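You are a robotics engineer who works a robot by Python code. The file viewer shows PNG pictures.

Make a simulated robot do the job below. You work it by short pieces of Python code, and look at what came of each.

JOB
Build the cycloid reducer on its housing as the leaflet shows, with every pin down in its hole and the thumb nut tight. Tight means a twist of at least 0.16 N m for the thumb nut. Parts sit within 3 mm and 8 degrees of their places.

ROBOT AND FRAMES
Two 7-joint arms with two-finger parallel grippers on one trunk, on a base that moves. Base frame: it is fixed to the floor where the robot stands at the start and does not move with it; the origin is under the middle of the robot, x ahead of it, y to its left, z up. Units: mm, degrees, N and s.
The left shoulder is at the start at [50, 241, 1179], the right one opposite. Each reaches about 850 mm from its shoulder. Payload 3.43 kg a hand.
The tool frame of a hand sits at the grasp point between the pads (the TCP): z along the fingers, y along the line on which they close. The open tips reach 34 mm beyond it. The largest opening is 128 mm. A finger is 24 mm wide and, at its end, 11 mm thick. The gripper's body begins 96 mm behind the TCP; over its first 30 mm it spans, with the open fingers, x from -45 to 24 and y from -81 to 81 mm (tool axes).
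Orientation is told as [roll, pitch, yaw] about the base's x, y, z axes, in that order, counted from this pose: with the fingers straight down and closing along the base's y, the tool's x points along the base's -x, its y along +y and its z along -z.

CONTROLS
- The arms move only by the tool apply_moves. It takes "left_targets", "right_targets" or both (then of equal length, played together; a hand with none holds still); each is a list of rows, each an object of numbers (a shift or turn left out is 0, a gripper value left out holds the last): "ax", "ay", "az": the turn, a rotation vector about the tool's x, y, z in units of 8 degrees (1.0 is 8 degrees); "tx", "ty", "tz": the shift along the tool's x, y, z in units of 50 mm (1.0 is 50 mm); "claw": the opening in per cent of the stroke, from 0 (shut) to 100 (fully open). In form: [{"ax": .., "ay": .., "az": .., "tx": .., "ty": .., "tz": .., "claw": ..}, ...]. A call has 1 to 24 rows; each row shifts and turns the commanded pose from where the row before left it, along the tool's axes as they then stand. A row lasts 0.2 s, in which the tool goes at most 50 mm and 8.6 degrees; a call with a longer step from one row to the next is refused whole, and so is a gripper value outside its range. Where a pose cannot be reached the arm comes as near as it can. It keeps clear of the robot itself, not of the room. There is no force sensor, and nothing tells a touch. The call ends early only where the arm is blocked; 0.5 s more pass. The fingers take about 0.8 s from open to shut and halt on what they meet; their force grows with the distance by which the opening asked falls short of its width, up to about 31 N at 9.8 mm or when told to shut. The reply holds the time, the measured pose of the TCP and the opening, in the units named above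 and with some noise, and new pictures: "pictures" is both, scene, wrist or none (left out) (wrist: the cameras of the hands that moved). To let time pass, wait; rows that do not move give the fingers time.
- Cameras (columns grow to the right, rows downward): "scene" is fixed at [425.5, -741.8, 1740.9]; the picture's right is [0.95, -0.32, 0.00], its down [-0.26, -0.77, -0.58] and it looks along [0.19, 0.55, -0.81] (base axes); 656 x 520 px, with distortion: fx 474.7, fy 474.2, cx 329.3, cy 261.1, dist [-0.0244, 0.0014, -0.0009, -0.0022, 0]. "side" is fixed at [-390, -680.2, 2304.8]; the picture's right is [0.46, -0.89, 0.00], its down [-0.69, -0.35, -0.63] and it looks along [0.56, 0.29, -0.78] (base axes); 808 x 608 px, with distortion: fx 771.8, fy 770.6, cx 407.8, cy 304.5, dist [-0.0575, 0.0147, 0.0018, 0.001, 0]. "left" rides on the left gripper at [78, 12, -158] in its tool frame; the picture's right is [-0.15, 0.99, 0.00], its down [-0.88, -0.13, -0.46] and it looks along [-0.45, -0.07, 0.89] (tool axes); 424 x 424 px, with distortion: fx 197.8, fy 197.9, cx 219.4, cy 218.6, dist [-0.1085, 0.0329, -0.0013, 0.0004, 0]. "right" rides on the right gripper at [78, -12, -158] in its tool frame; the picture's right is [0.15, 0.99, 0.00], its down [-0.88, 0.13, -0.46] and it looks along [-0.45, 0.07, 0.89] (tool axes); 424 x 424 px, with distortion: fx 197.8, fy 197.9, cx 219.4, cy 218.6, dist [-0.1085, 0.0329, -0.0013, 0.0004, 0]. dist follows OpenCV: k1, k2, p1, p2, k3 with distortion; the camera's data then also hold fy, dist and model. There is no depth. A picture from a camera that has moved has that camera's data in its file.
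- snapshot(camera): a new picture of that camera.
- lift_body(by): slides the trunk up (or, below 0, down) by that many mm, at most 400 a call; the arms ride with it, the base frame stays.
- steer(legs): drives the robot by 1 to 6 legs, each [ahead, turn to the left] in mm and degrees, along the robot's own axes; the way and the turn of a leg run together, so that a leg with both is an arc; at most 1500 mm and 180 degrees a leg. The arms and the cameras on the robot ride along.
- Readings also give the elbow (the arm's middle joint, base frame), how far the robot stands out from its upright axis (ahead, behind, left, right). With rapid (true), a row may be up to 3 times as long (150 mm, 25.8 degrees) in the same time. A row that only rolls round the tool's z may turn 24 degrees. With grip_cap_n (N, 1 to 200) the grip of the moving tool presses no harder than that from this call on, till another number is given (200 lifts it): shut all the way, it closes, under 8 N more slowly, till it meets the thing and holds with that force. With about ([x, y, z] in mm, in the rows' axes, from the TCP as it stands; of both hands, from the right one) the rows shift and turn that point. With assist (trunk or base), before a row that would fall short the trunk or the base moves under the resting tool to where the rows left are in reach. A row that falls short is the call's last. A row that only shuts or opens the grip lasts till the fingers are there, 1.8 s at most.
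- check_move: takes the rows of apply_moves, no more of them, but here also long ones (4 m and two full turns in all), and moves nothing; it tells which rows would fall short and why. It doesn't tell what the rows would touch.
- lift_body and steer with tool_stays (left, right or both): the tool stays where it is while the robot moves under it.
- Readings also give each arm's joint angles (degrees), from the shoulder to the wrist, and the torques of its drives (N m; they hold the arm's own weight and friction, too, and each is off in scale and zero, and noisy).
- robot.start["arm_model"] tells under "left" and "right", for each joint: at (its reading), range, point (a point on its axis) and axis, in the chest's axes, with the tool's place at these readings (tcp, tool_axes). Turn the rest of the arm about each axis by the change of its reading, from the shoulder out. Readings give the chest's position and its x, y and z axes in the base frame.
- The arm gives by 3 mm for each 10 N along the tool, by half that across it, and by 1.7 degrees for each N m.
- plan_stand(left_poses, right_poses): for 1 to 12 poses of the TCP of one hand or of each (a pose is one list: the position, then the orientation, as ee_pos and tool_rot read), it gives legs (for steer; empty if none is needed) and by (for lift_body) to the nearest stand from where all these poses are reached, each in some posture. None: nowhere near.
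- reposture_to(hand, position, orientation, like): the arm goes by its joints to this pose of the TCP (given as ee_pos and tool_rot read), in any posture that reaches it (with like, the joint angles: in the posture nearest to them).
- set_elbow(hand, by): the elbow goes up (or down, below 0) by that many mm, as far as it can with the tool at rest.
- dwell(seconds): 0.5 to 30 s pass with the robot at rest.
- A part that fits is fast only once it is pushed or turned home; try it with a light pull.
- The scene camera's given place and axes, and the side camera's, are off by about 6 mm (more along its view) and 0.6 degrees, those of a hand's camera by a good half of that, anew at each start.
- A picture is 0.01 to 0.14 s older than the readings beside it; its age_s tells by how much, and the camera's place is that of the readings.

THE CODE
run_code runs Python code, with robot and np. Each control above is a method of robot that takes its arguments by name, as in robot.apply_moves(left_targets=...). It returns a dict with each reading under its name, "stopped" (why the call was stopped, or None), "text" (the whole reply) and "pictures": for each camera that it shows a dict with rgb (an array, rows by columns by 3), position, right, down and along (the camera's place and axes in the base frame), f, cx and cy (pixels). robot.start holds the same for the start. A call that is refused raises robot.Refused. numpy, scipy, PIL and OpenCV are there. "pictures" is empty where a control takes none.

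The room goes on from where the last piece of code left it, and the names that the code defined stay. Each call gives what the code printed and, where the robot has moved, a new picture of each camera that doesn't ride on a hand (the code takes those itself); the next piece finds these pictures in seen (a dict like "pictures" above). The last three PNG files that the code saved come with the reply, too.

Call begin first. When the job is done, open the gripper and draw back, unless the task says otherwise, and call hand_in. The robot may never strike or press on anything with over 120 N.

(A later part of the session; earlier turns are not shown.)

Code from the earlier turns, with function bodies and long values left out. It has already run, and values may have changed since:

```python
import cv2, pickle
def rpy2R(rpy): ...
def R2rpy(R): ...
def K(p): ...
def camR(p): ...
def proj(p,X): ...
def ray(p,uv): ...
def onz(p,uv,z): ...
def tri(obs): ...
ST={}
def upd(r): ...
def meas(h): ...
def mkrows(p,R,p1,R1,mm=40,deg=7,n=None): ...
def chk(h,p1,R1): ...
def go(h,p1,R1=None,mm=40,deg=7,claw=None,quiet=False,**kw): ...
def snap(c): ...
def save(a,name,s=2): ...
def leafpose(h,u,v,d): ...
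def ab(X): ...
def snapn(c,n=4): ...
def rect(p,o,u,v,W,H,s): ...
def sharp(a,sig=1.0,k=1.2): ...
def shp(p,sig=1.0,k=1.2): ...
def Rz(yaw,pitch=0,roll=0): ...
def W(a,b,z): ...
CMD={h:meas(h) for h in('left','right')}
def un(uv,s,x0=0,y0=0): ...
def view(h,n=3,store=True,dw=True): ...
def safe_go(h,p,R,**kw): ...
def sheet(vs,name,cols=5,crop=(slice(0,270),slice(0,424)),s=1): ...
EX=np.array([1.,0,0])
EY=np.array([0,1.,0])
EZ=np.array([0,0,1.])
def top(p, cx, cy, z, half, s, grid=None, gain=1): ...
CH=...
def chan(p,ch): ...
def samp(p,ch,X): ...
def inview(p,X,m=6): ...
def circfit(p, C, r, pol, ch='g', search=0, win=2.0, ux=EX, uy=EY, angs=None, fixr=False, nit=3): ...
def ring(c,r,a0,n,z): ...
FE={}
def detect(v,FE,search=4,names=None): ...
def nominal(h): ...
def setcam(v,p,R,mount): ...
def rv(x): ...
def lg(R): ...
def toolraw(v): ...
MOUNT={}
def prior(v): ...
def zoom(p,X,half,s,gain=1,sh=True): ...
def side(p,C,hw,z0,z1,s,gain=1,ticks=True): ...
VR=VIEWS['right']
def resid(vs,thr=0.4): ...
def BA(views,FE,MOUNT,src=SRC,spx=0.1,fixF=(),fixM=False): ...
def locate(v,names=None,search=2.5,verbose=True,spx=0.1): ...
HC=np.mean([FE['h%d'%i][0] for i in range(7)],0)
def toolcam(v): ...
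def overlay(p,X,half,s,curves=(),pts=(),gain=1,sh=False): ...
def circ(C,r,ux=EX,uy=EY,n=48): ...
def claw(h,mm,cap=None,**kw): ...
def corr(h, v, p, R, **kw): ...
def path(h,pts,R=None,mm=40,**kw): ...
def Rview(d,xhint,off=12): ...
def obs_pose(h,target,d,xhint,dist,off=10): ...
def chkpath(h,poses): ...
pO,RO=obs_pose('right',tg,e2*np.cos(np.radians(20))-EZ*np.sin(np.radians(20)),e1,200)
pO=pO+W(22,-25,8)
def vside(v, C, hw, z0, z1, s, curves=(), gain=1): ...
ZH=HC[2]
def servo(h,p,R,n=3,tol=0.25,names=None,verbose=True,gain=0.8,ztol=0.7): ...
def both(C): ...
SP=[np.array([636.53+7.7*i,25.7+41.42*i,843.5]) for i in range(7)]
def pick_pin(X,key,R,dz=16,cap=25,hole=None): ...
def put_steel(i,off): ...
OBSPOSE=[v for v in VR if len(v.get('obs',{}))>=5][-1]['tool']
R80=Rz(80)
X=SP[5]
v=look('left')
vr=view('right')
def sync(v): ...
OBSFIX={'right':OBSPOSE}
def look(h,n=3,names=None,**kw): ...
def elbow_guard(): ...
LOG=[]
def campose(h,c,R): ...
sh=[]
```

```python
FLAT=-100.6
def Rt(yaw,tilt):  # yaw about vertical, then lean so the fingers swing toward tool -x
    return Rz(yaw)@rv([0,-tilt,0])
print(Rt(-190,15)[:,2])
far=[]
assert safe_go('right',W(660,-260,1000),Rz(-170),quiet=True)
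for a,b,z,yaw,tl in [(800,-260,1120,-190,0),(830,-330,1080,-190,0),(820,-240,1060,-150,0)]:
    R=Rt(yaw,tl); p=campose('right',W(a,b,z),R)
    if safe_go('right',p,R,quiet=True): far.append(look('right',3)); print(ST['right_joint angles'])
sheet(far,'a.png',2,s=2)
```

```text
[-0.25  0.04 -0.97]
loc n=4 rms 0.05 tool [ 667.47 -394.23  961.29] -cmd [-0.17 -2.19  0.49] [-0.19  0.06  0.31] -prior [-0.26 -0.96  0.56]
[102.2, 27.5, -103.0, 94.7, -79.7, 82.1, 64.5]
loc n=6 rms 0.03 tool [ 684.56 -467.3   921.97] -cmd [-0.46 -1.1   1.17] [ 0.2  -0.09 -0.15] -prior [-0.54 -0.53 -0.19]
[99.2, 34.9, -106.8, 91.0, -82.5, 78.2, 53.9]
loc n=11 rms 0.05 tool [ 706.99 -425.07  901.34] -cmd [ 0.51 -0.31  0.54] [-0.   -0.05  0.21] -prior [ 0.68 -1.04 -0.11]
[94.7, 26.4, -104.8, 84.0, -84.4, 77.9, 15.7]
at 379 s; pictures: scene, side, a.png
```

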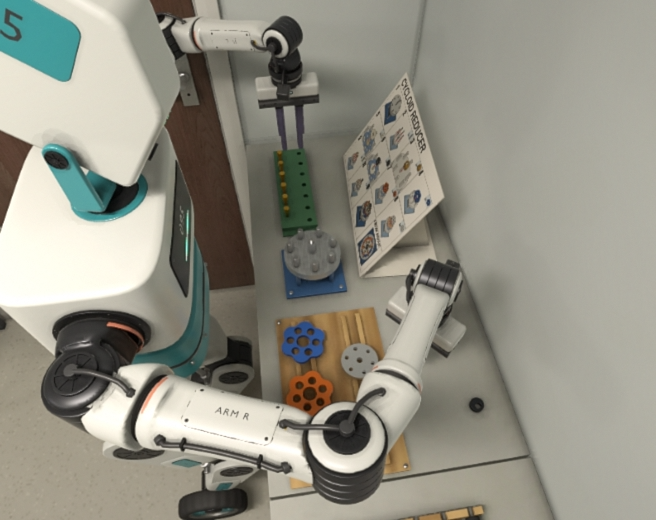

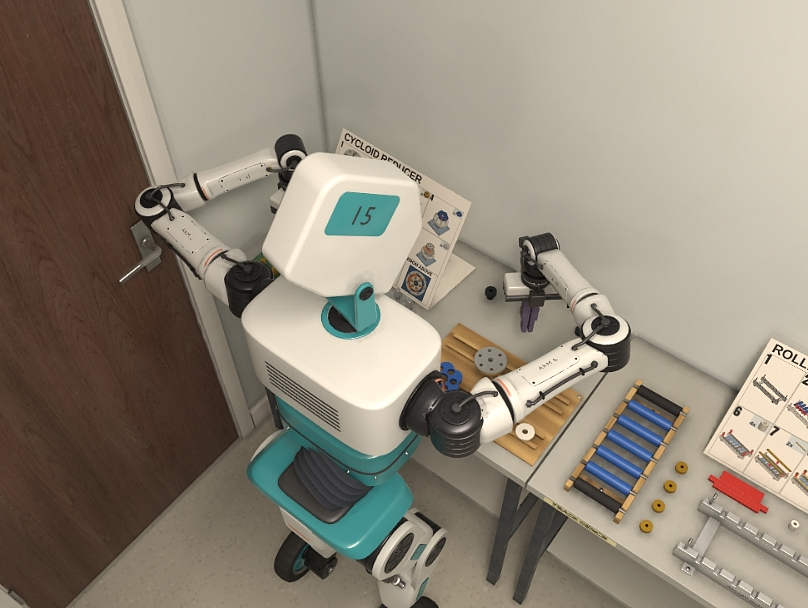

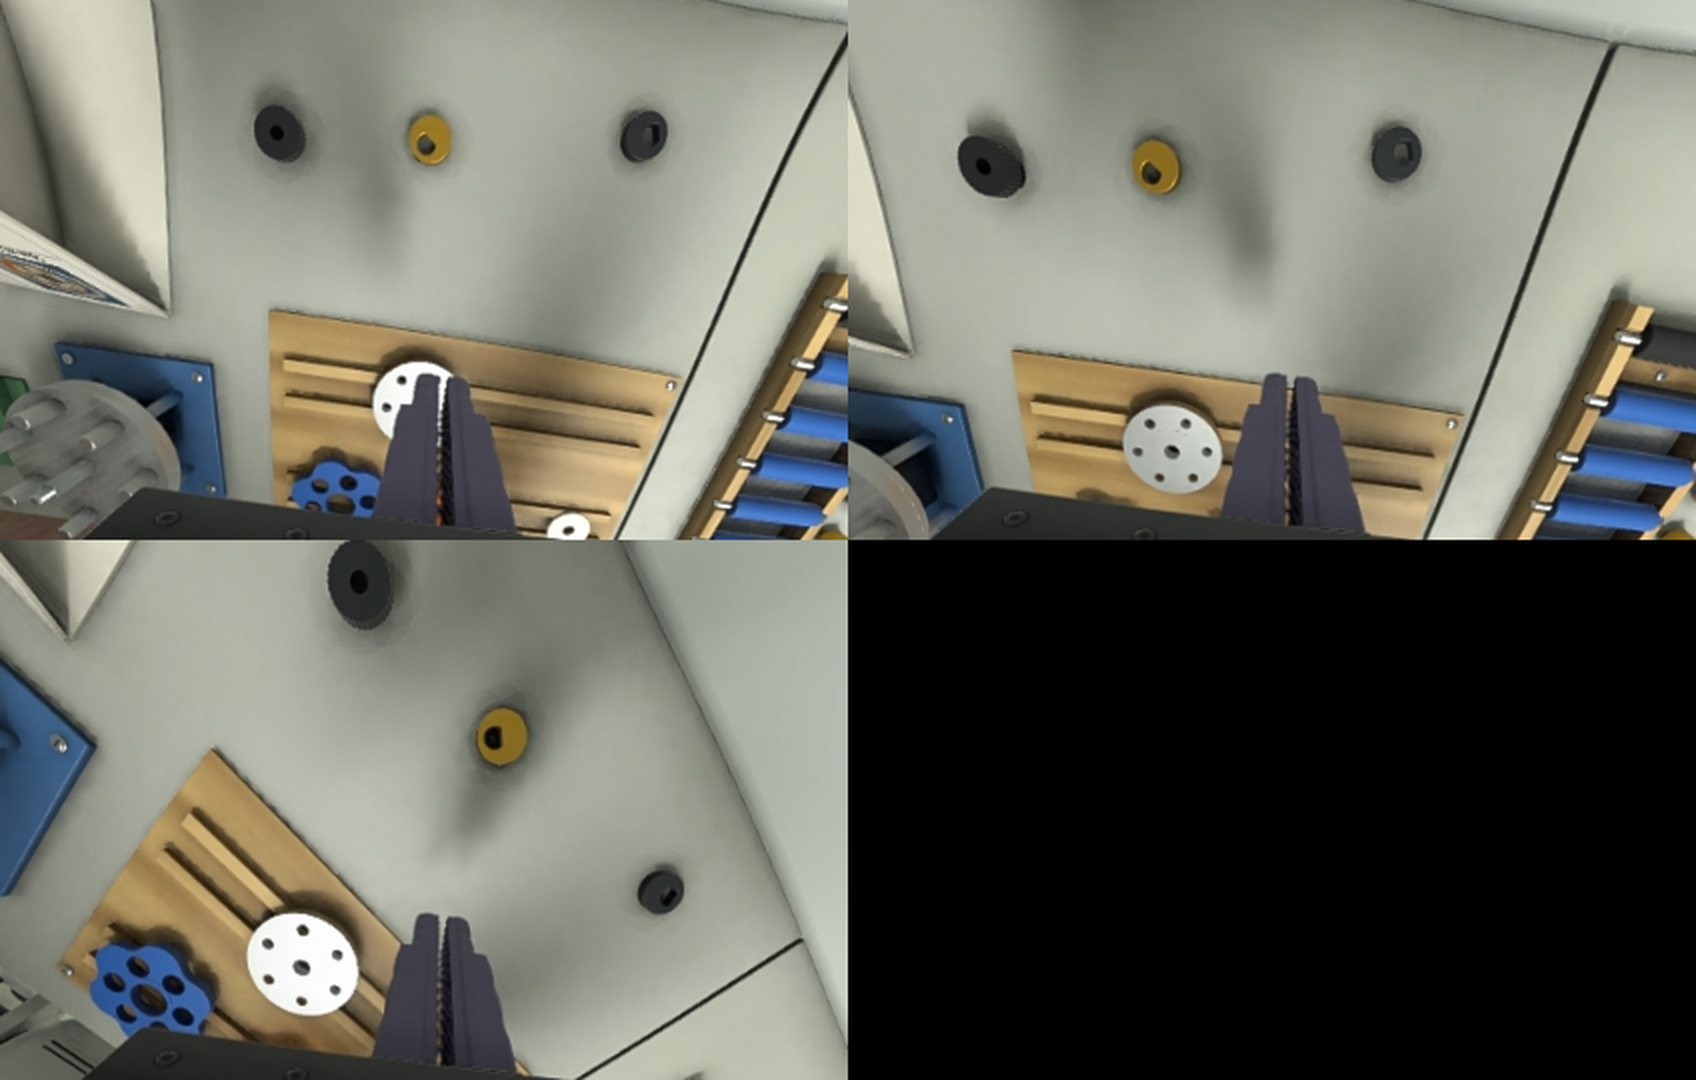

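```python
B0,e=tri([(far[0],un((430,139),2)),(far[1],un((1157-848,166),2)),(far[2],un((502,736-540),2))]); print('brass',B0,ab(B0),e)
K0,e=tri([(far[0],un((645,135),2)),(far[1],un((1397-848,153),2)),(far[2],un((662,893-540),2))]); print('black',K0,ab(K0),e)
N0,e=tri([(far[0],un((277,132),2)),(far[1],un((983-848,166),2)),(far[2],un((359,581-540),2))]); print('nut',N0,ab(N0),e)
cb=[];ck=[]
for L,P0,offs in ((cb,B0,[(-8,0),(-15,-40),(10,0)]),(ck,K0,[(-12,0),(-15,40),(-15,-40)])):
    for da,db in offs:
        R=Rt(-190,14); c=np.r_[P0[:2],0]+W(da,db,1000); p=campose('right',c,R)
        tip=p+R[:,2]*34
        if tip[2]<826: print('low',tip); continue
        if safe_go('right',p,R,quiet=True): L.append(look('right',5))
go('right',CMD['right'][0]+[0,0,80],quiet=True)
print(tip,ab(tip))
sheet([top(v,B0[0],B0[1],B0[2],18,12,5,1.4) for v in cb]+[top(v,K0[0],K0[1],K0[2],18,12,5,2.2) for v in ck],'a.png',3)
```

```text
brass [ 805.99 -390.85  805.35] [[ 861.62 -244.96  805.35]] [array([0. , 0.3]), array([-0.1, -0.4]), array([-0.1,  0.1])]
black [ 806.55 -534.65  808.63] [[ 887.14 -386.47  808.63]] [array([-0.4,  0.5]), array([ 0.1, -0.2]), array([ 0.4, -0.1])]
nut [ 810.15 -294.45  825.34] [[ 848.98 -149.3   825.34]] [array([-0.1,  0.4]), array([-0.3, -0.7]), array([0.1, 0.5])]
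no features
loc n=3 rms 0.03 tool [ 673.3  -418.9   864.72] -cmd [-0.16 -0.48  1.18] [-0.08 -0.09 -0.05] -prior [-0.02 -0.91 -0.21]
no features
loc n=6 rms 0.06 tool [ 684.67 -524.12  863.66] -cmd [ 0.76 -0.78  0.12] [-0.1  -0.15 -0.04] -prior [ 0.14 -0.99  0.05]
loc n=6 rms 0.07 tool [ 688.29 -483.32  863.65] -cmd [0.38 0.11 0.11] [-0.09 -0.07 -0.01] -prior [ 0.23 -0.9  -0.11]
loc n=6 rms 0.08 tool [ 673.98 -563.4   864.48] -cmd [-0.03 -1.18  0.94] [-0.05 -0.11 -0.04] -prior [-0.01 -0.84  0.5 ]
[ 665.91 -560.79  830.55] [[ 753.17 -436.63  830.55]]
at 389 s; pictures: scene, side, a.png
```

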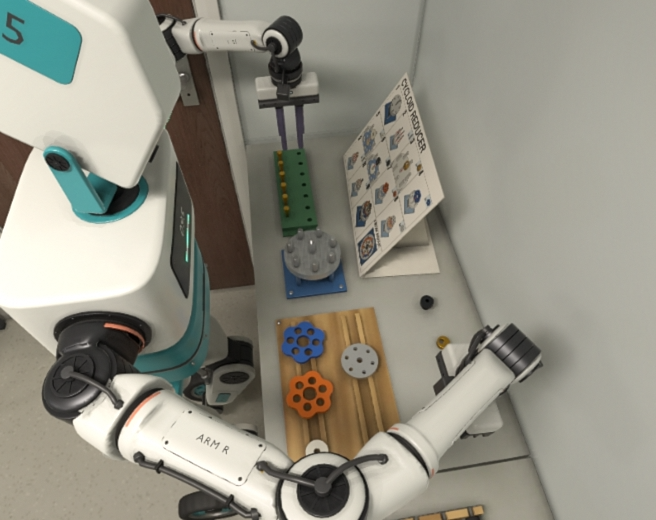

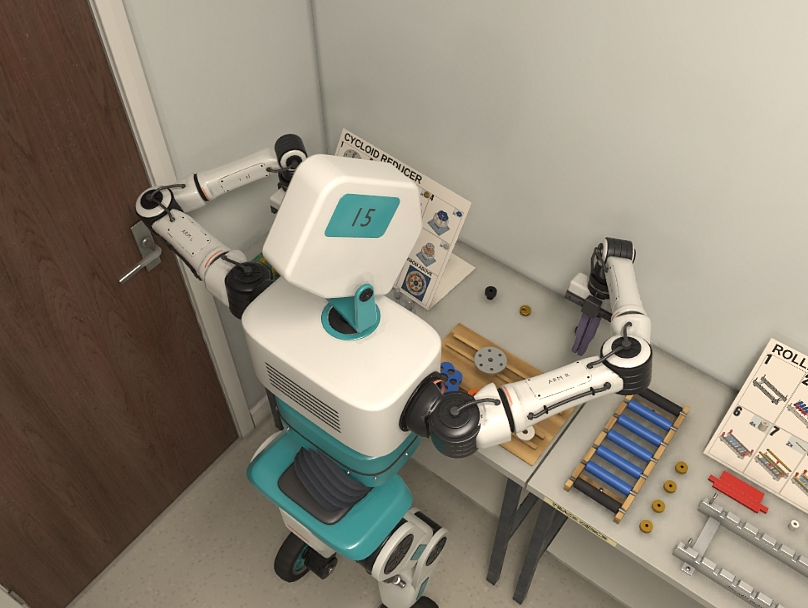

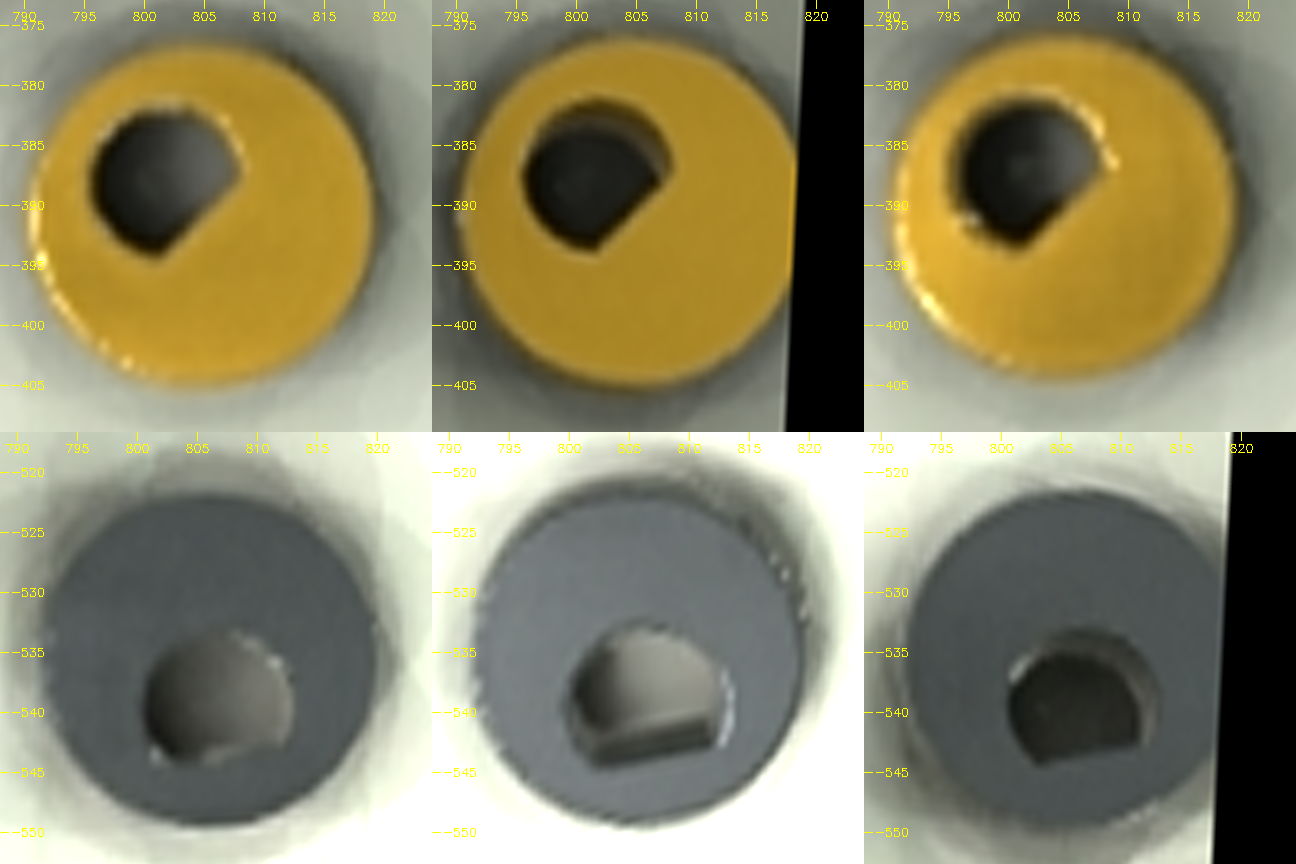

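```python
def edge_along(p,ch,P,N,pol,win=1.5):
    t=np.arange(-win,win+.001,0.05); X=P[:,None]+N[:,None]*t[None,:,None]
    g=pol*(samp(p,ch,X+N[:,None]*0.3)-samp(p,ch,X-N[:,None]*0.3)); i=np.argmax(g,1)
    return t[i],g[np.arange(len(P)),i]/0.6
def dirv(a): return np.array([np.cos(np.radians(a)),np.sin(np.radians(a)),0])
def fitflat(p,Hc_,ang,d,ch,pol=1,ux=EX,uy=EY):
    for it in range(3):
        n=np.cos(np.radians(ang))*ux+np.sin(np.radians(ang))*uy; tt=-np.sin(np.radians(ang))*ux+np.cos(np.radians(ang))*uy
        s=np.linspace(-3.3,3.3,15); e,g=edge_along(p,ch,Hc_+n*d+s[:,None]*tt,np.tile(n,(15,1)),pol,1.2)
        k,c=np.polyfit(s,e,1); ang-=np.degrees(np.arctan(k)); d+=c
    return ang,d
CH['yb']=np.array([0.6,0.4,-1.])
obs=[]
for v in far+cb:
    f=circfit(v,B0+[0,0,2],14,-1,'yb',2)
    if f and inview(v,B0,25)[0]:
        obs.append((v,proj(v,f['C'])[0]))
        h=circfit(v,f['C']-4*dirv(-46),6.4,1,'yb',0,1.5,angs=np.arange(15,255,10))
        print(f['C'],'r %.2f rms %.2f'%(f['r'],f['rms']),'hole',h['C']-f['C'],'r %.2f'%h['r'],'dir %.1f'%np.degrees(np.arctan2(*(f['C']-h['C'])[1::-1])),'flat',np.array(fitflat(v,h['C'],-46,4.4,'yb')))
print(tri(obs))
sheet([vside(v,P0,20,785,835,9,gain=1.6) for v,P0 in ((far[2],K0),(far[0],K0),(VR[12],B0),(VR[12],N0),(sh[1],N0),(sh[3],N0),(far[1],N0),(VR[8],B0))],'a.png',4)
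```

```text
[ 805.13 -391.18  807.35] r 14.05 rms 0.13 hole [-2.76  2.89  0.  ] r 5.83 dir -46.3 flat [-43.72   4.22]
[ 804.31 -390.69  807.35] r 14.11 rms 0.20 hole [-2.86  3.03  0.  ] r 5.68 dir -46.7 flat [-47.19   4.17]
[ 805.37 -391.11  807.35] r 14.09 rms 0.09 hole [-2.67  2.78  0.  ] r 5.69 dir -46.2 flat [-46.54   3.78]
[ 804.65 -390.9   807.35] r 14.06 rms 0.08 hole [-2.97  3.    0.  ] r 6.18 dir -45.2 flat [-45.7    4.43]
[ 804.66 -390.15  807.35] r 14.05 rms 0.06 hole [-3.01  2.86  0.  ] r 6.25 dir -43.5 flat [-50.36   4.26]
(array([ 804.72, -390.85,  808.34]), [array([-0.3,  0.2]), array([-0.2, -0.5]), array([-0.4,  0.2]), array([-0. , -0.2]), array([ 0.9, -0.1])])
at 389 s; pictures: a.png
```

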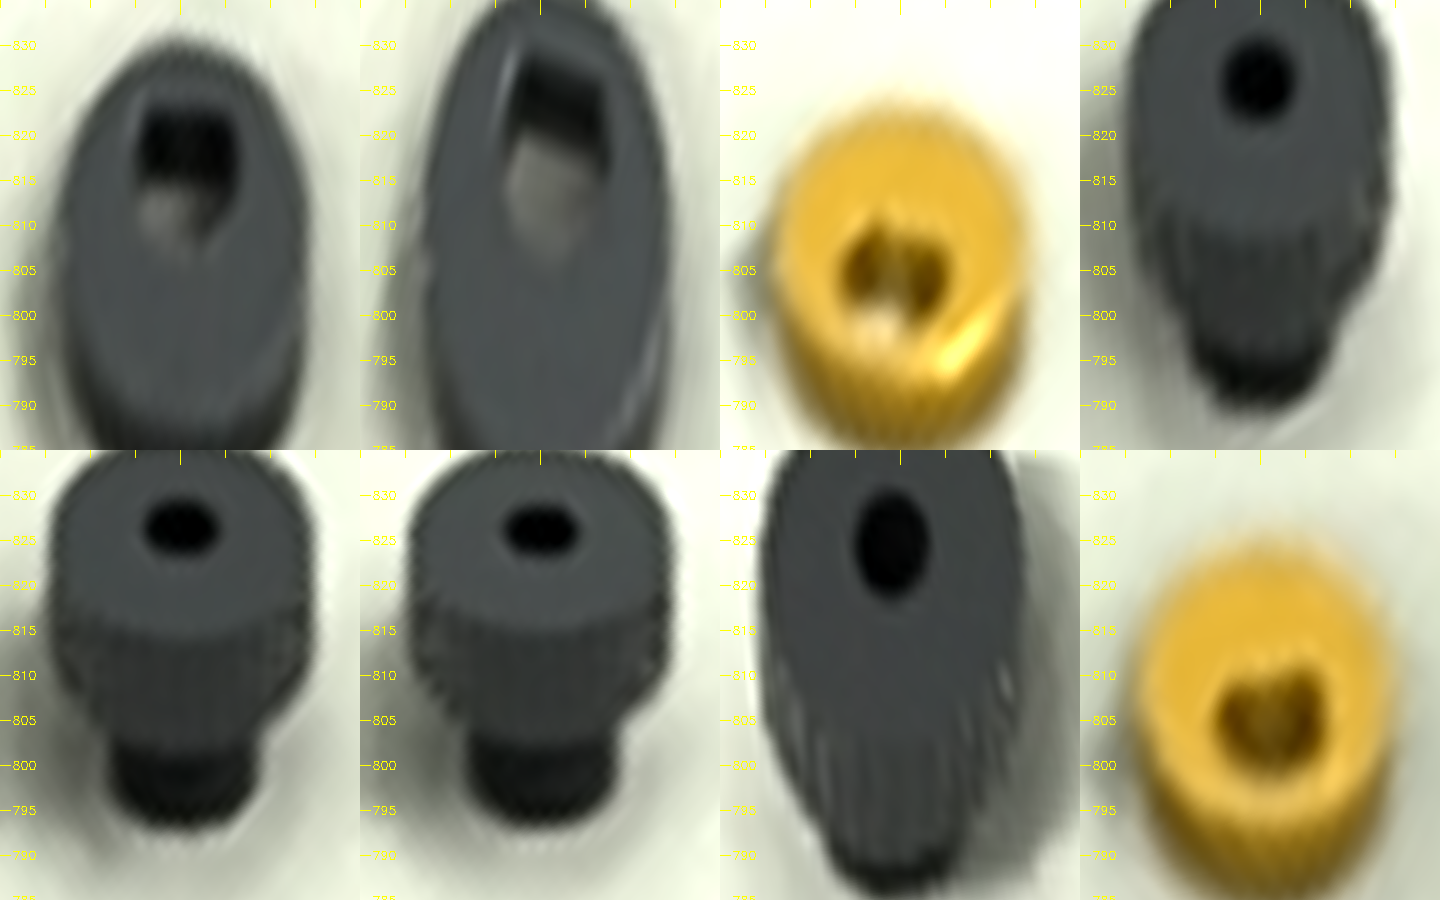

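```python
ZT=799.6
BE=np.array([804.8,-390.85,808.6])
FE['eb']=[BE.copy(),14.05,-1,'yb']
claw('right',44,cap=200)
RB=Rz(10)
assert safe_go('right',W(780,-330,960),Rz(-90),quiet=True)
assert safe_go('right',BE+[0,0,130],RB,quiet=True)
print(ST['right_joint angles'])
v=sync(look('right'))
print(chk('right',np.r_[BE[:2],ZT+36],RB))
go('right',np.r_[BE[:2],ZT+34+22],quiet=True)
v=sync(look('right')); print(list(v['obs']),v['obs']['eb'][1])
save(v['rgb'][:280],'a.png',3)
```

```text
right opening 43.4 None
[91.4, 5.4, -94.9, 44.2, -85.4, 87.7, -162.2]
loc n=3 rms 0.09 tool [ 806.12 -391.41  939.76] -cmd [ 1.32 -0.56  1.16] [0.12 0.01 0.23] -prior [ 0.04 -0.58  0.28]
every row is in reach
loc n=2 rms 0.08 tool [ 805.34 -390.86  853.5 ] -cmd [ 0.54 -0.01 -2.1 ] [0.09 0.01 0.23] -prior [-0.12 -0.56 -0.89]
['g0', 'eb'] {'C': array([ 804.8 , -390.98,  808.6 ]), 'r': np.float64(14.144154035557502), 'rms': np.float64(0.20925793100381865), 'frac': np.float64(1.0), 'g': np.float64(20.419394578797267), 'gmin': np.float64(19.256490170174054)}
at 400 s; pictures: scene, side, a.png
```

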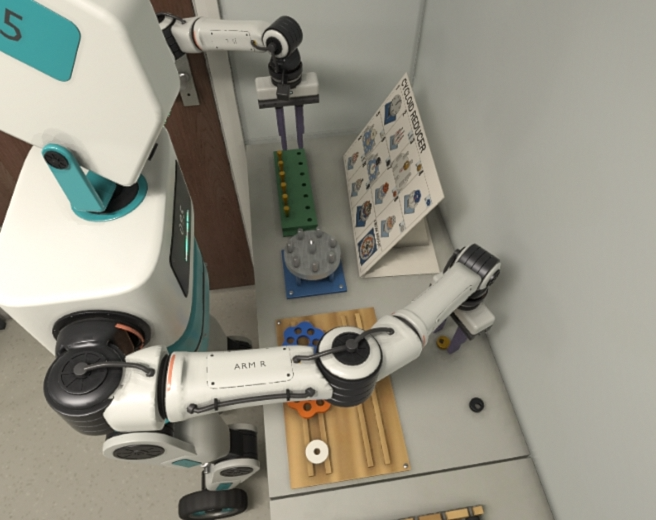

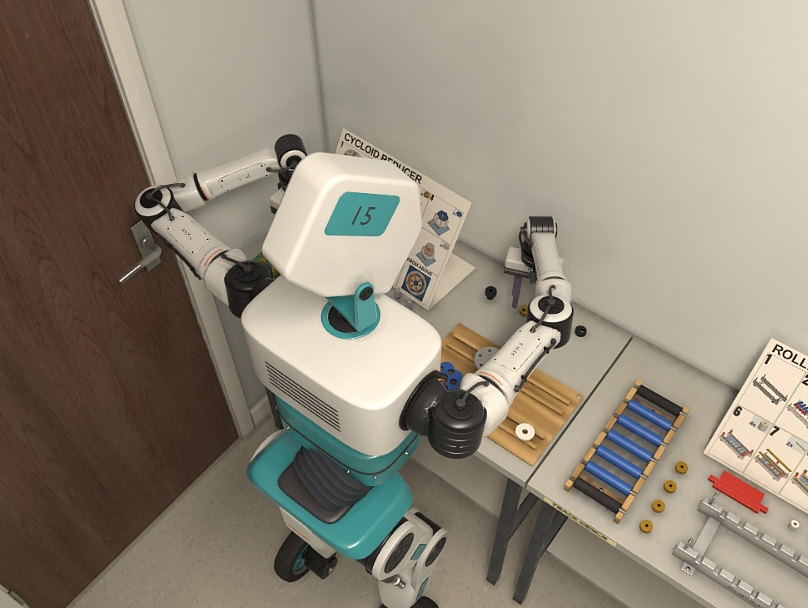

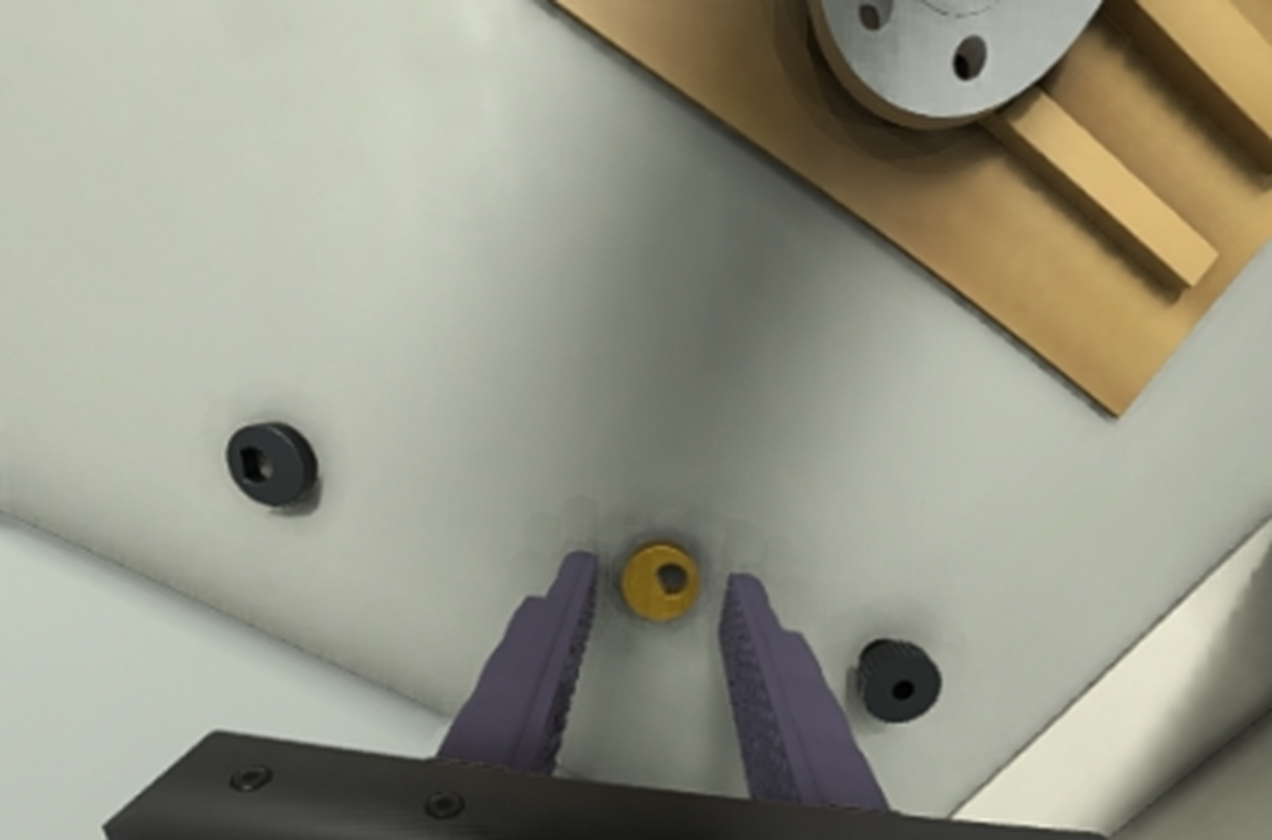

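```python
T=np.r_[BE[:2],ZT+36.3]
go('right',T+[0,0,1],mm=6,quiet=True)
v=servo('right',T,RB,n=3,tol=0.6,ztol=0.6); print(list(v['obs']),v['meas'][0],ST['right_joint torques'])
FE.pop('eb')
claw('right',0,cap=25)
v1=view('right',4); setcam(v1,*v['tool'],MOUNT['right'])
go('right',CMD['right'][0]+[0,0,15],mm=5,quiet=True)
go('right',CMD['right'][0]+[0,0,90],quiet=True)
v2=look('right',5); print(ST['right_opening'])
ztop=v['tool'][0][2]-BE[2]; print('top at tool z',ztop)
def intool(v,z,half=20,s=12,gain=1.3,curves=()):
    c=toolcam(v); im=np.ascontiguousarray(np.clip(rect(c,np.array([half,-half,z]),EY,-EX,2*half,2*half,s)*gain,0,255).astype(np.uint8))
    cols=[(255,0,0),(0,255,0),(0,200,255),(255,255,0),(255,0,255)]
    for i,Y in enumerate(curves):
        D=Y-c['position']; Q=c['position']+D*((z-c['position'][2])/D[:,2])[:,None]
        cv2.polylines(im,[np.round((np.c_[(Q[:,1]+half)*s,(half-Q[:,0])*s]-.5)*16).astype(np.int32)],False,cols[i%5],1,cv2.LINE_AA,4)
    return im
sheet([intool(q,ztop,curves=[circ([0,0,ztop],14)]) for q in (v,v1,v2)],'a.png',3)
```

```text
servo it3 n=1 err [-0.84 -0.1   0.68] [0.09 0.03 0.08] tool-cmd [-0.84  0.36  1.58]
['eb'] [ 803.1 -391.3  836.2] [17.58, -0.43, 4.44, -0.49, -0.02, 0.09, -0.04]
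right opening 27.1 None
loc n=2 rms 0.11 tool [ 802.65 -390.09  942.15] -cmd [-2.14  1.22  2.15] [0.1  0.08 0.11] -prior [-0.42 -0.25  0.62]
27.1
top at tool z 27.979405189982344
at 409 s; pictures: scene, side, a.png
```

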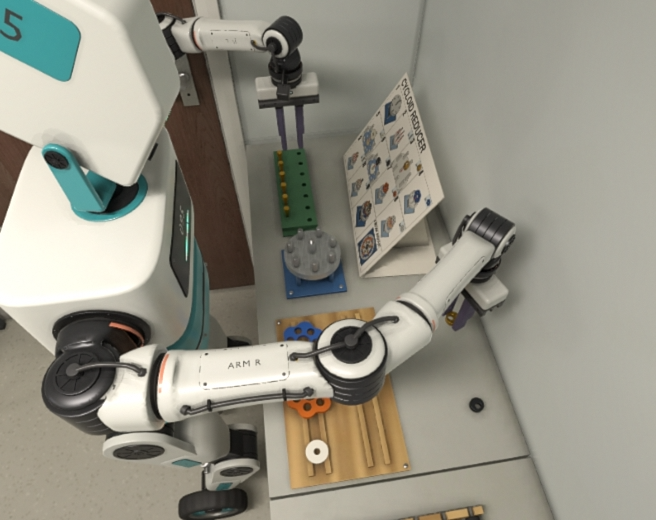

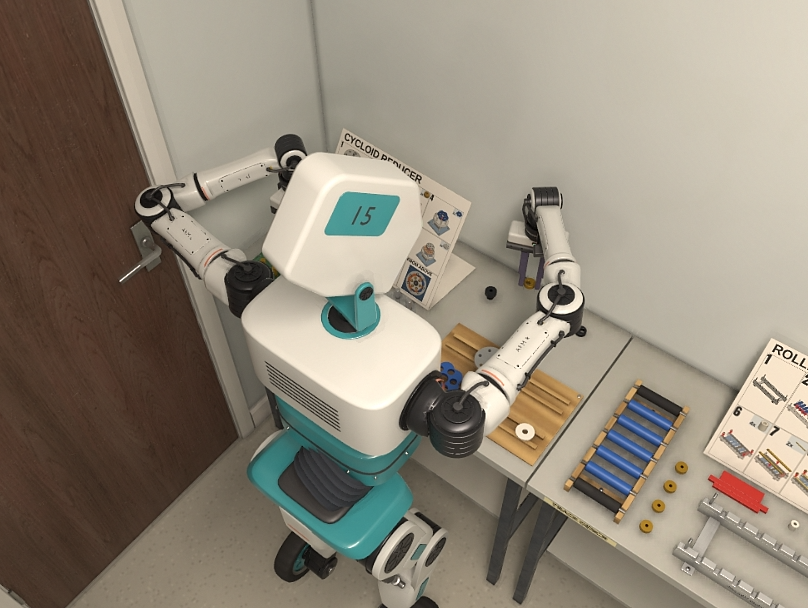

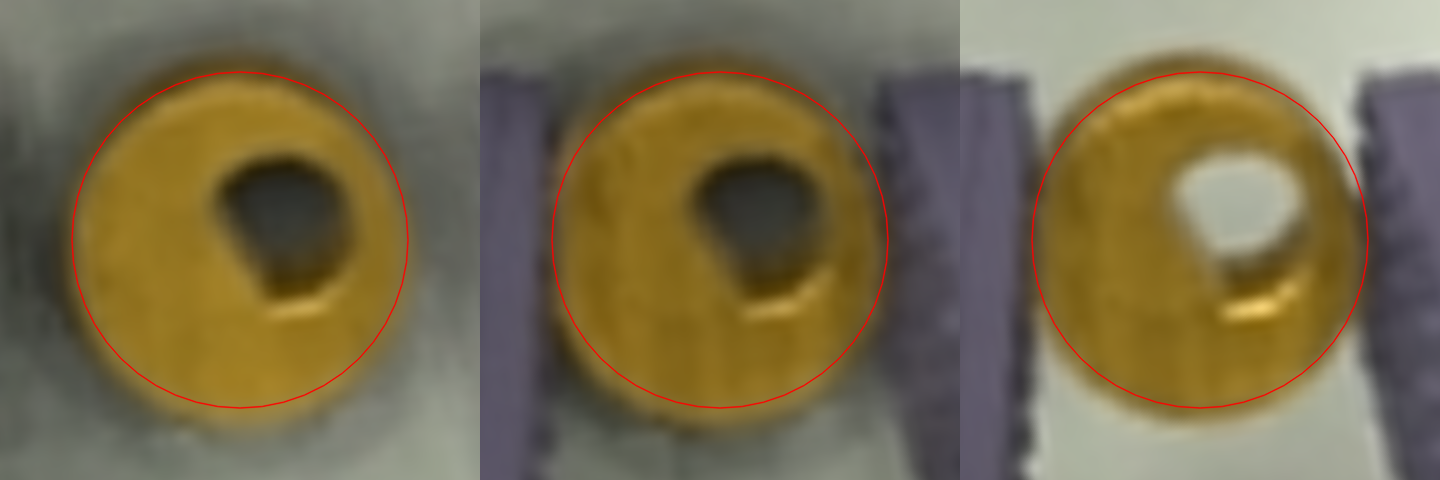

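```python
def sil_center(v,ztop,th,r,ch,pol,c0=(0,0),span=50):
    c=toolcam(v); C=np.array([c0[0],c0[1],0.])
    for it in range(3):
        rows=[];rhs=[]
        for a0,z in((180,ztop+0.4),(0,ztop+th-0.4)):
            a=np.radians(np.arange(a0-span,a0+span+1,5)); N=np.c_[np.cos(a),np.sin(a),0*a]
            e,g=edge_along(c,ch,C+N*r+[0,0,z],N,pol,2 if it==0 else 1.2)
            rows.append(np.c_[N[:,:2],np.ones(len(a))]);rhs.append(e)
        A=np.vstack(rows);b=np.concatenate(rhs);w=np.ones(len(b))
        for k in range(5): s=np.linalg.lstsq(A*w[:,None],b*w,rcond=None)[0]; res=b-A@s; w=1/np.sqrt(1+(res/0.25)**2)
        C[:2]+=s[:2]; r+=s[2]
    return C[:2],r,res.std()
print(sil_center(v2,28,9,14,'yb',-1,(-0.8,0)),sil_center(v2,28,8,14,'yb',-1,(-0.8,0)))
# flat normal in the tool frame, from the table measurement
nt=v['tool'][1].T@dirv(-46); at=np.degrees(np.arctan2(nt[1],nt[0])); print(nt,at)
def Dshape(C,n,r=6.3,d=4.3):
    t=np.array([-n[1],n[0],0]); a0=np.arccos(d/r); a=np.linspace(a0,2*np.pi-a0,40)
    P=np.array(C)+r*(np.cos(a)[:,None]*n+np.sin(a)[:,None]*t); return np.vstack([P,P[:1]])
cxy=sil_center(v2,28,9,14,'yb',-1,(-0.8,0))[0]
hole_t=np.r_[cxy,0]-4*nt*[1,1,0]; print('hole in tool',hole_t)
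save(intool(v2,28,18,22,1.2,[circ(np.r_[cxy,28.4],14),circ(np.r_[cxy,36.6],14),Dshape(hole_t+[0,0,28.4],nt*[1,1,0]),Dshape(hole_t+[0,0,36.6],nt*[1,1,0])]),'a.png',1)
print(fitflat(toolcam(v2),hole_t+[0,0,36.6],at,4.3,'yb'))
RBp=Rz(10+FLAT+46)
assert safe_go('right',W(700,-170,1000),RBp,quiet=True)
assert safe_go('right',np.r_[(HC-RBp@hole_t)[:2],985],RBp,quiet=True)
v=sync(look('right')); print(list(v['obs'])); save(v['rgb'][:280],'b.png',3)
```

```text
(array([-1.93, -0.09]), np.float64(13.292380496739646), np.float64(0.12427240662388518)) (array([-1.78, -0.14]), np.float64(13.43310262684799), np.float64(0.12049281839898189))
[-0.56 -0.83 -0.  ] -123.91834512017287
hole in tool [0.3  3.23 0.  ]
(np.float64(-117.5229957272043), np.float64(4.913333333333337))
loc n=20 rms 0.06 tool [ 594.46 -121.99  987.98] -cmd [-2.99 -1.41  2.98] [0.17 0.13 0.28] -prior [-0.71 -0.88  0.77]
['b0', 'b1', 'b2', 'b3', 'b4', 'b5', 'o0', 'o1', 'o2', 'o3', 'o4', 'o5', 'g1', 'g2', 'g3', 'p0', 'r0', 'r1', 'r2', 'r3']
at 413 s; pictures: scene, side, a.png, b.png
```

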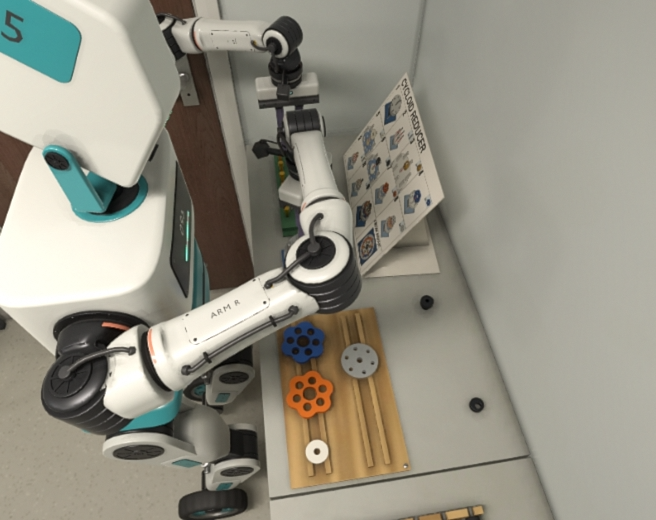

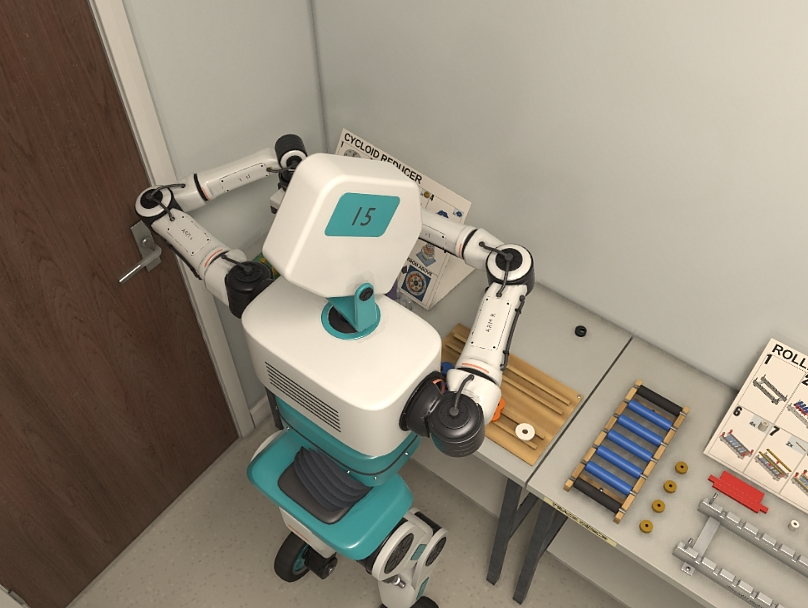

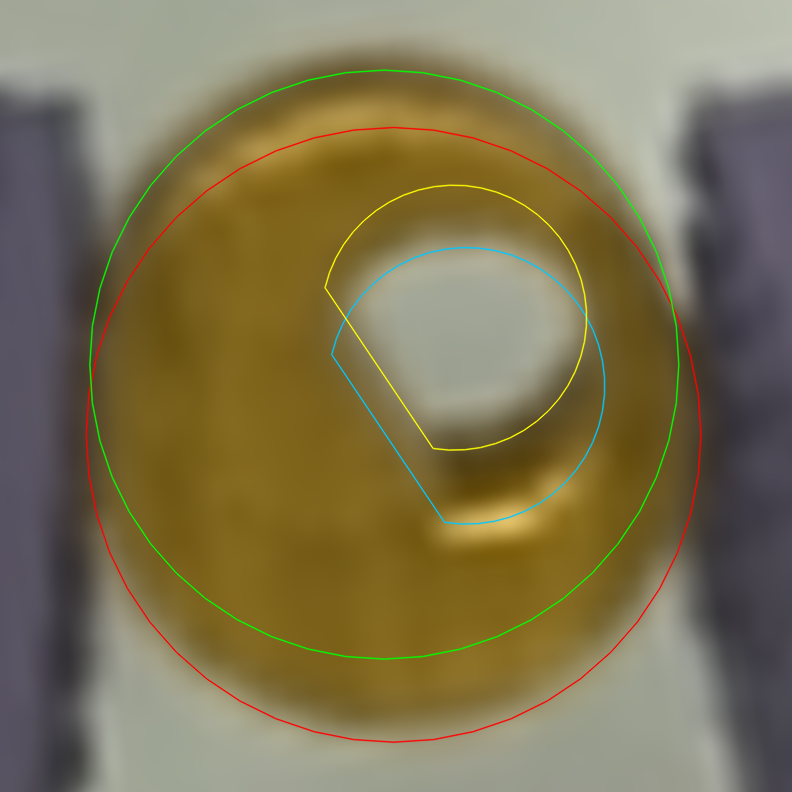

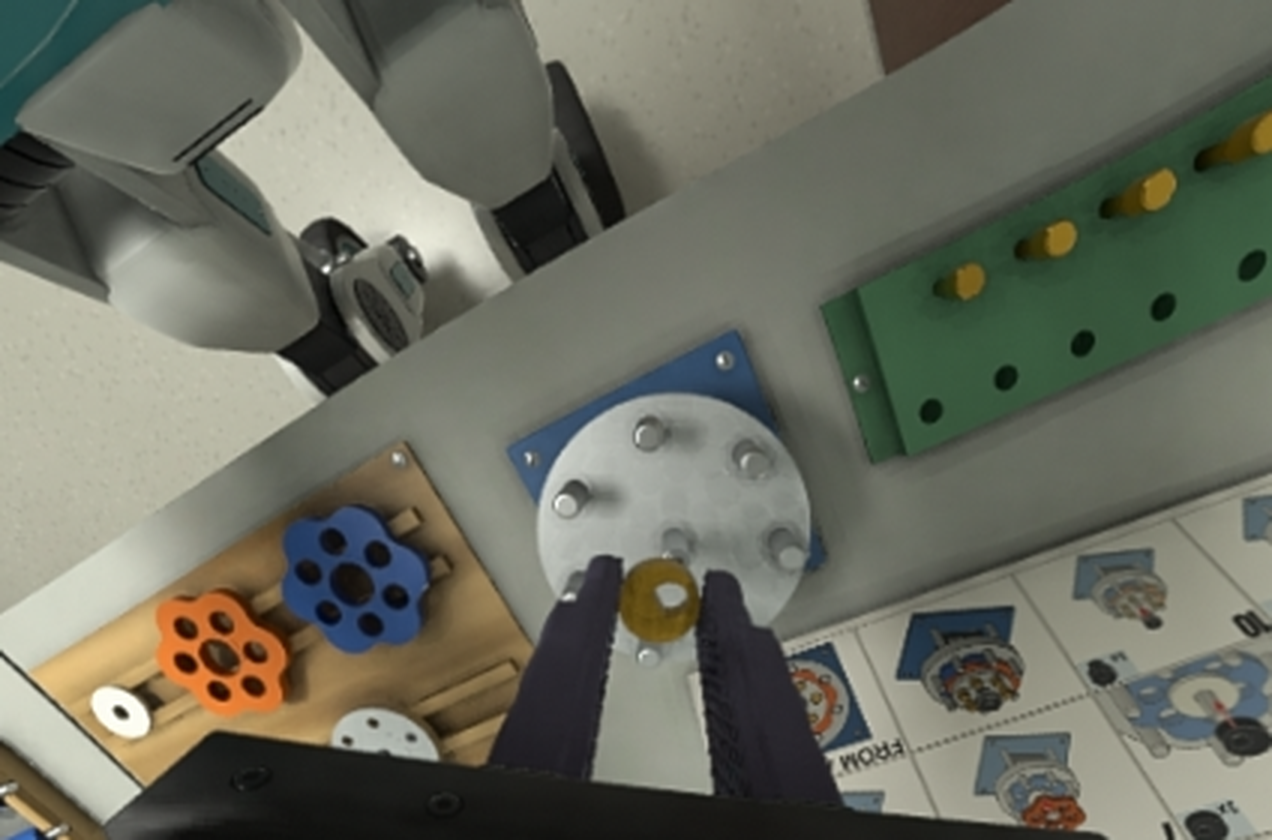

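```python
CH['bl']=np.array([0,0.3,0.7])
def fit_ecc(v,ztop,th,ch,pol,c0,at,sgn,free_ang=True):
    # outline and through-hole silhouettes in the tool frame; hole = centre + sgn*4*n
    c=toolcam(v); x=np.array([c0[0],c0[1],0,0,0.]); 
    for it in range(4):
        n=dirv(at+x[2]); t=np.array([-n[1],n[0],0]); C=np.r_[x[:2],0]; Hc_=C+sgn*4*n; A=[];b=[]
        def add(P,N,p,kind):
            e,g=edge_along(c,ch,P,N,p,1.6 if it==0 else 1.0)
            for Pi,Ni,ei,gi in zip(P,N,e,g):
                if gi<5: continue
                r=Pi-C; A.append([Ni[0],Ni[1],np.radians(1)*(-r[1]*Ni[0]+r[0]*Ni[1]),kind==0,kind==1]); b.append(ei)
        for a0,z in((180,ztop+0.4),(0,ztop+th-0.4)):
            N=np.array([dirv(a) for a in np.arange(a0-50,a0+51,5)]); add(C+N*(14+x[3])+[0,0,z],N,pol,0)
        aa=np.arange(55,306,7)+at+x[2]; N=np.array([dirv(a) for a in aa]); P=Hc_+N*(6.3+x[4])
        s=np.linspace(-3.2,3.2,11); P=np.vstack([P,Hc_+n*(4.3+x[4])+s[:,None]*t]); N=np.vstack([N,np.tile(n,(11,1))])
        cd=c['position']*[1,1,0]; cd=cd/np.linalg.norm(cd); near=N@cd>0
        Z=np.where(near,ztop+0.4,ztop+th-0.4); keep=np.abs(N@cd)>0.35
        add((P+Z[:,None]*EZ)[keep],N[keep],-pol,1)
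        A=np.array(A,float);b=np.array(b);w=np.ones(len(b))
        pr=np.array([[0,0,0.15 if free_ang else 100,0,0]])
        for k in range(5): s=np.linalg.lstsq(np.vstack([A*w[:,None],pr]),np.r_[b*w,-pr[0,2]*x[2]],rcond=None)[0]; res=b-A@s; w=1/np.sqrt(1+(res/0.2)**2)
        x+=s
    n=dirv(at+x[2]); C=np.r_[x[:2],0]; print('centre',x[:2],'dang %.1f dr %.2f dh %.2f res %.2f'%(x[2],x[3],x[4],res.std()))
    return C,C+sgn*4*n,n
for q in (v2,v):
    for th in(8,9): C,hole_t,nt=fit_ecc(q,28,th,'bl',1,(-1.4,0),at,-1)
C,hole_t,nt=fit_ecc(v2,28,8,'bl',1,(-1.4,0),at,-1)
sheet([intool(q,28,18,20,1.2,[circ(C+[0,0,28.4],14),circ(C+[0,0,35.6],14),Dshape(hole_t+[0,0,28.4],nt),Dshape(hole_t+[0,0,35.6],nt)]) for q in (v2,v)],'a.png',2)
```

```text
centre [-1.12 -0.37] dang -0.5 dr 0.25 dh -0.38 res 0.20
centre [-1.27 -0.34] dang -0.3 dr 0.11 dh -0.23 res 0.18
centre [-1.06 -0.33] dang -0.6 dr 0.30 dh -0.33 res 0.29
centre [-1.21 -0.28] dang -0.6 dr 0.17 dh -0.18 res 0.29
centre [-1.12 -0.37] dang -0.5 dr 0.25 dh -0.38 res 0.20
at 413 s; pictures: a.png
```

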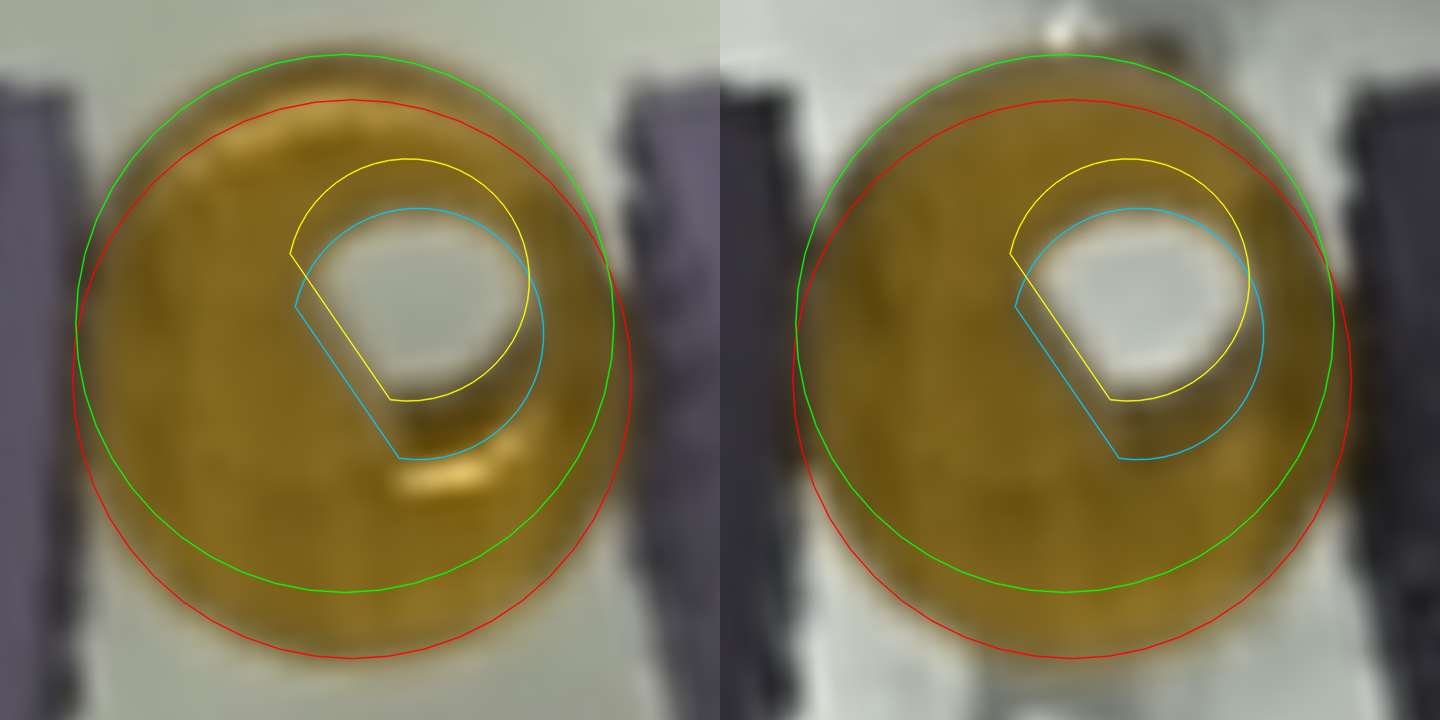

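```python
C,hole_t,nt=fit_ecc(v2,27.8,9,'bl',1,(-1.2,-0.3),at,-1)
nw=RBp@nt; dyaw=FLAT-np.degrees(np.arctan2(nw[1],nw[0])); print(dyaw)
RBp=rv([0,0,dyaw])@RBp
def lower(h,steps,xy,L,e0,mm=2,lagmax=1.8,names=None,rec=0.0,R=None):
    for dz in steps:
        go(h,CMD[h][0]-[0,0,dz],mm=mm,quiet=True); v=look(h,2,names,verbose=False)
        lag=(v['tool'][0]-v['cmd'][0]-e0)[2]
        print('  n=%d bottom z %.1f lag %.1f'%(len(v['obs']),v['tool'][0][2]-L,lag),'xy err',v['tool'][0][:2]-xy,'rot',lg(v['tool'][1]@(v['cmd'][1] if R is None else R).T),'open',ST[h+'_opening'])
        if lag>lagmax: print('  RESISTS'); return v,lag
        if rec: CMD[h]; go(h,CMD[h][0]-np.r_[(v['tool'][0][:2]-xy)*rec,0],quiet=True) if np.linalg.norm(v['tool'][0][:2]-xy)>0.6 else None
    return v,lag
L=37.0; xy=(HC-RBp@hole_t)[:2]; fo=dirv(FLAT)[:2]*0.7
go('right',np.r_[xy+fo,925+L+3],RBp,mm=10,quiet=True)
v=servo('right',np.r_[xy+fo,925+L],RBp,n=6,tol=0.35); e0=v['tool'][0]-v['cmd'][0]
ims=[intool(v,28,18,12,1.2)]
v,lag=lower('right',[5,7],xy+fo,L,e0); ims.append(intool(v,28,18,12,1.2))
sheet(ims,'a.png',2)
```

```text
centre [-1.19 -0.35] dang -0.4 dr 0.10 dh -0.23 res 0.18
-0.2867320043274617
 servo it6 n=20 err [ 0.28  0.61 -0.46] [-0.   -0.24  0.1 ] tool-cmd [ 2.12  1.61 -1.43]
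  n=17 bottom z 919.2 lag -0.3 xy err [0.42 0.4 ] rot [ 0.01 -0.22  0.1 ] open 27.1
  n=17 bottom z 912.4 lag -0.1 xy err [-0.72 -0.22] rot [-0.   -0.27  0.1 ] open 27.1
at 423 s; pictures: scene, side, a.png
```

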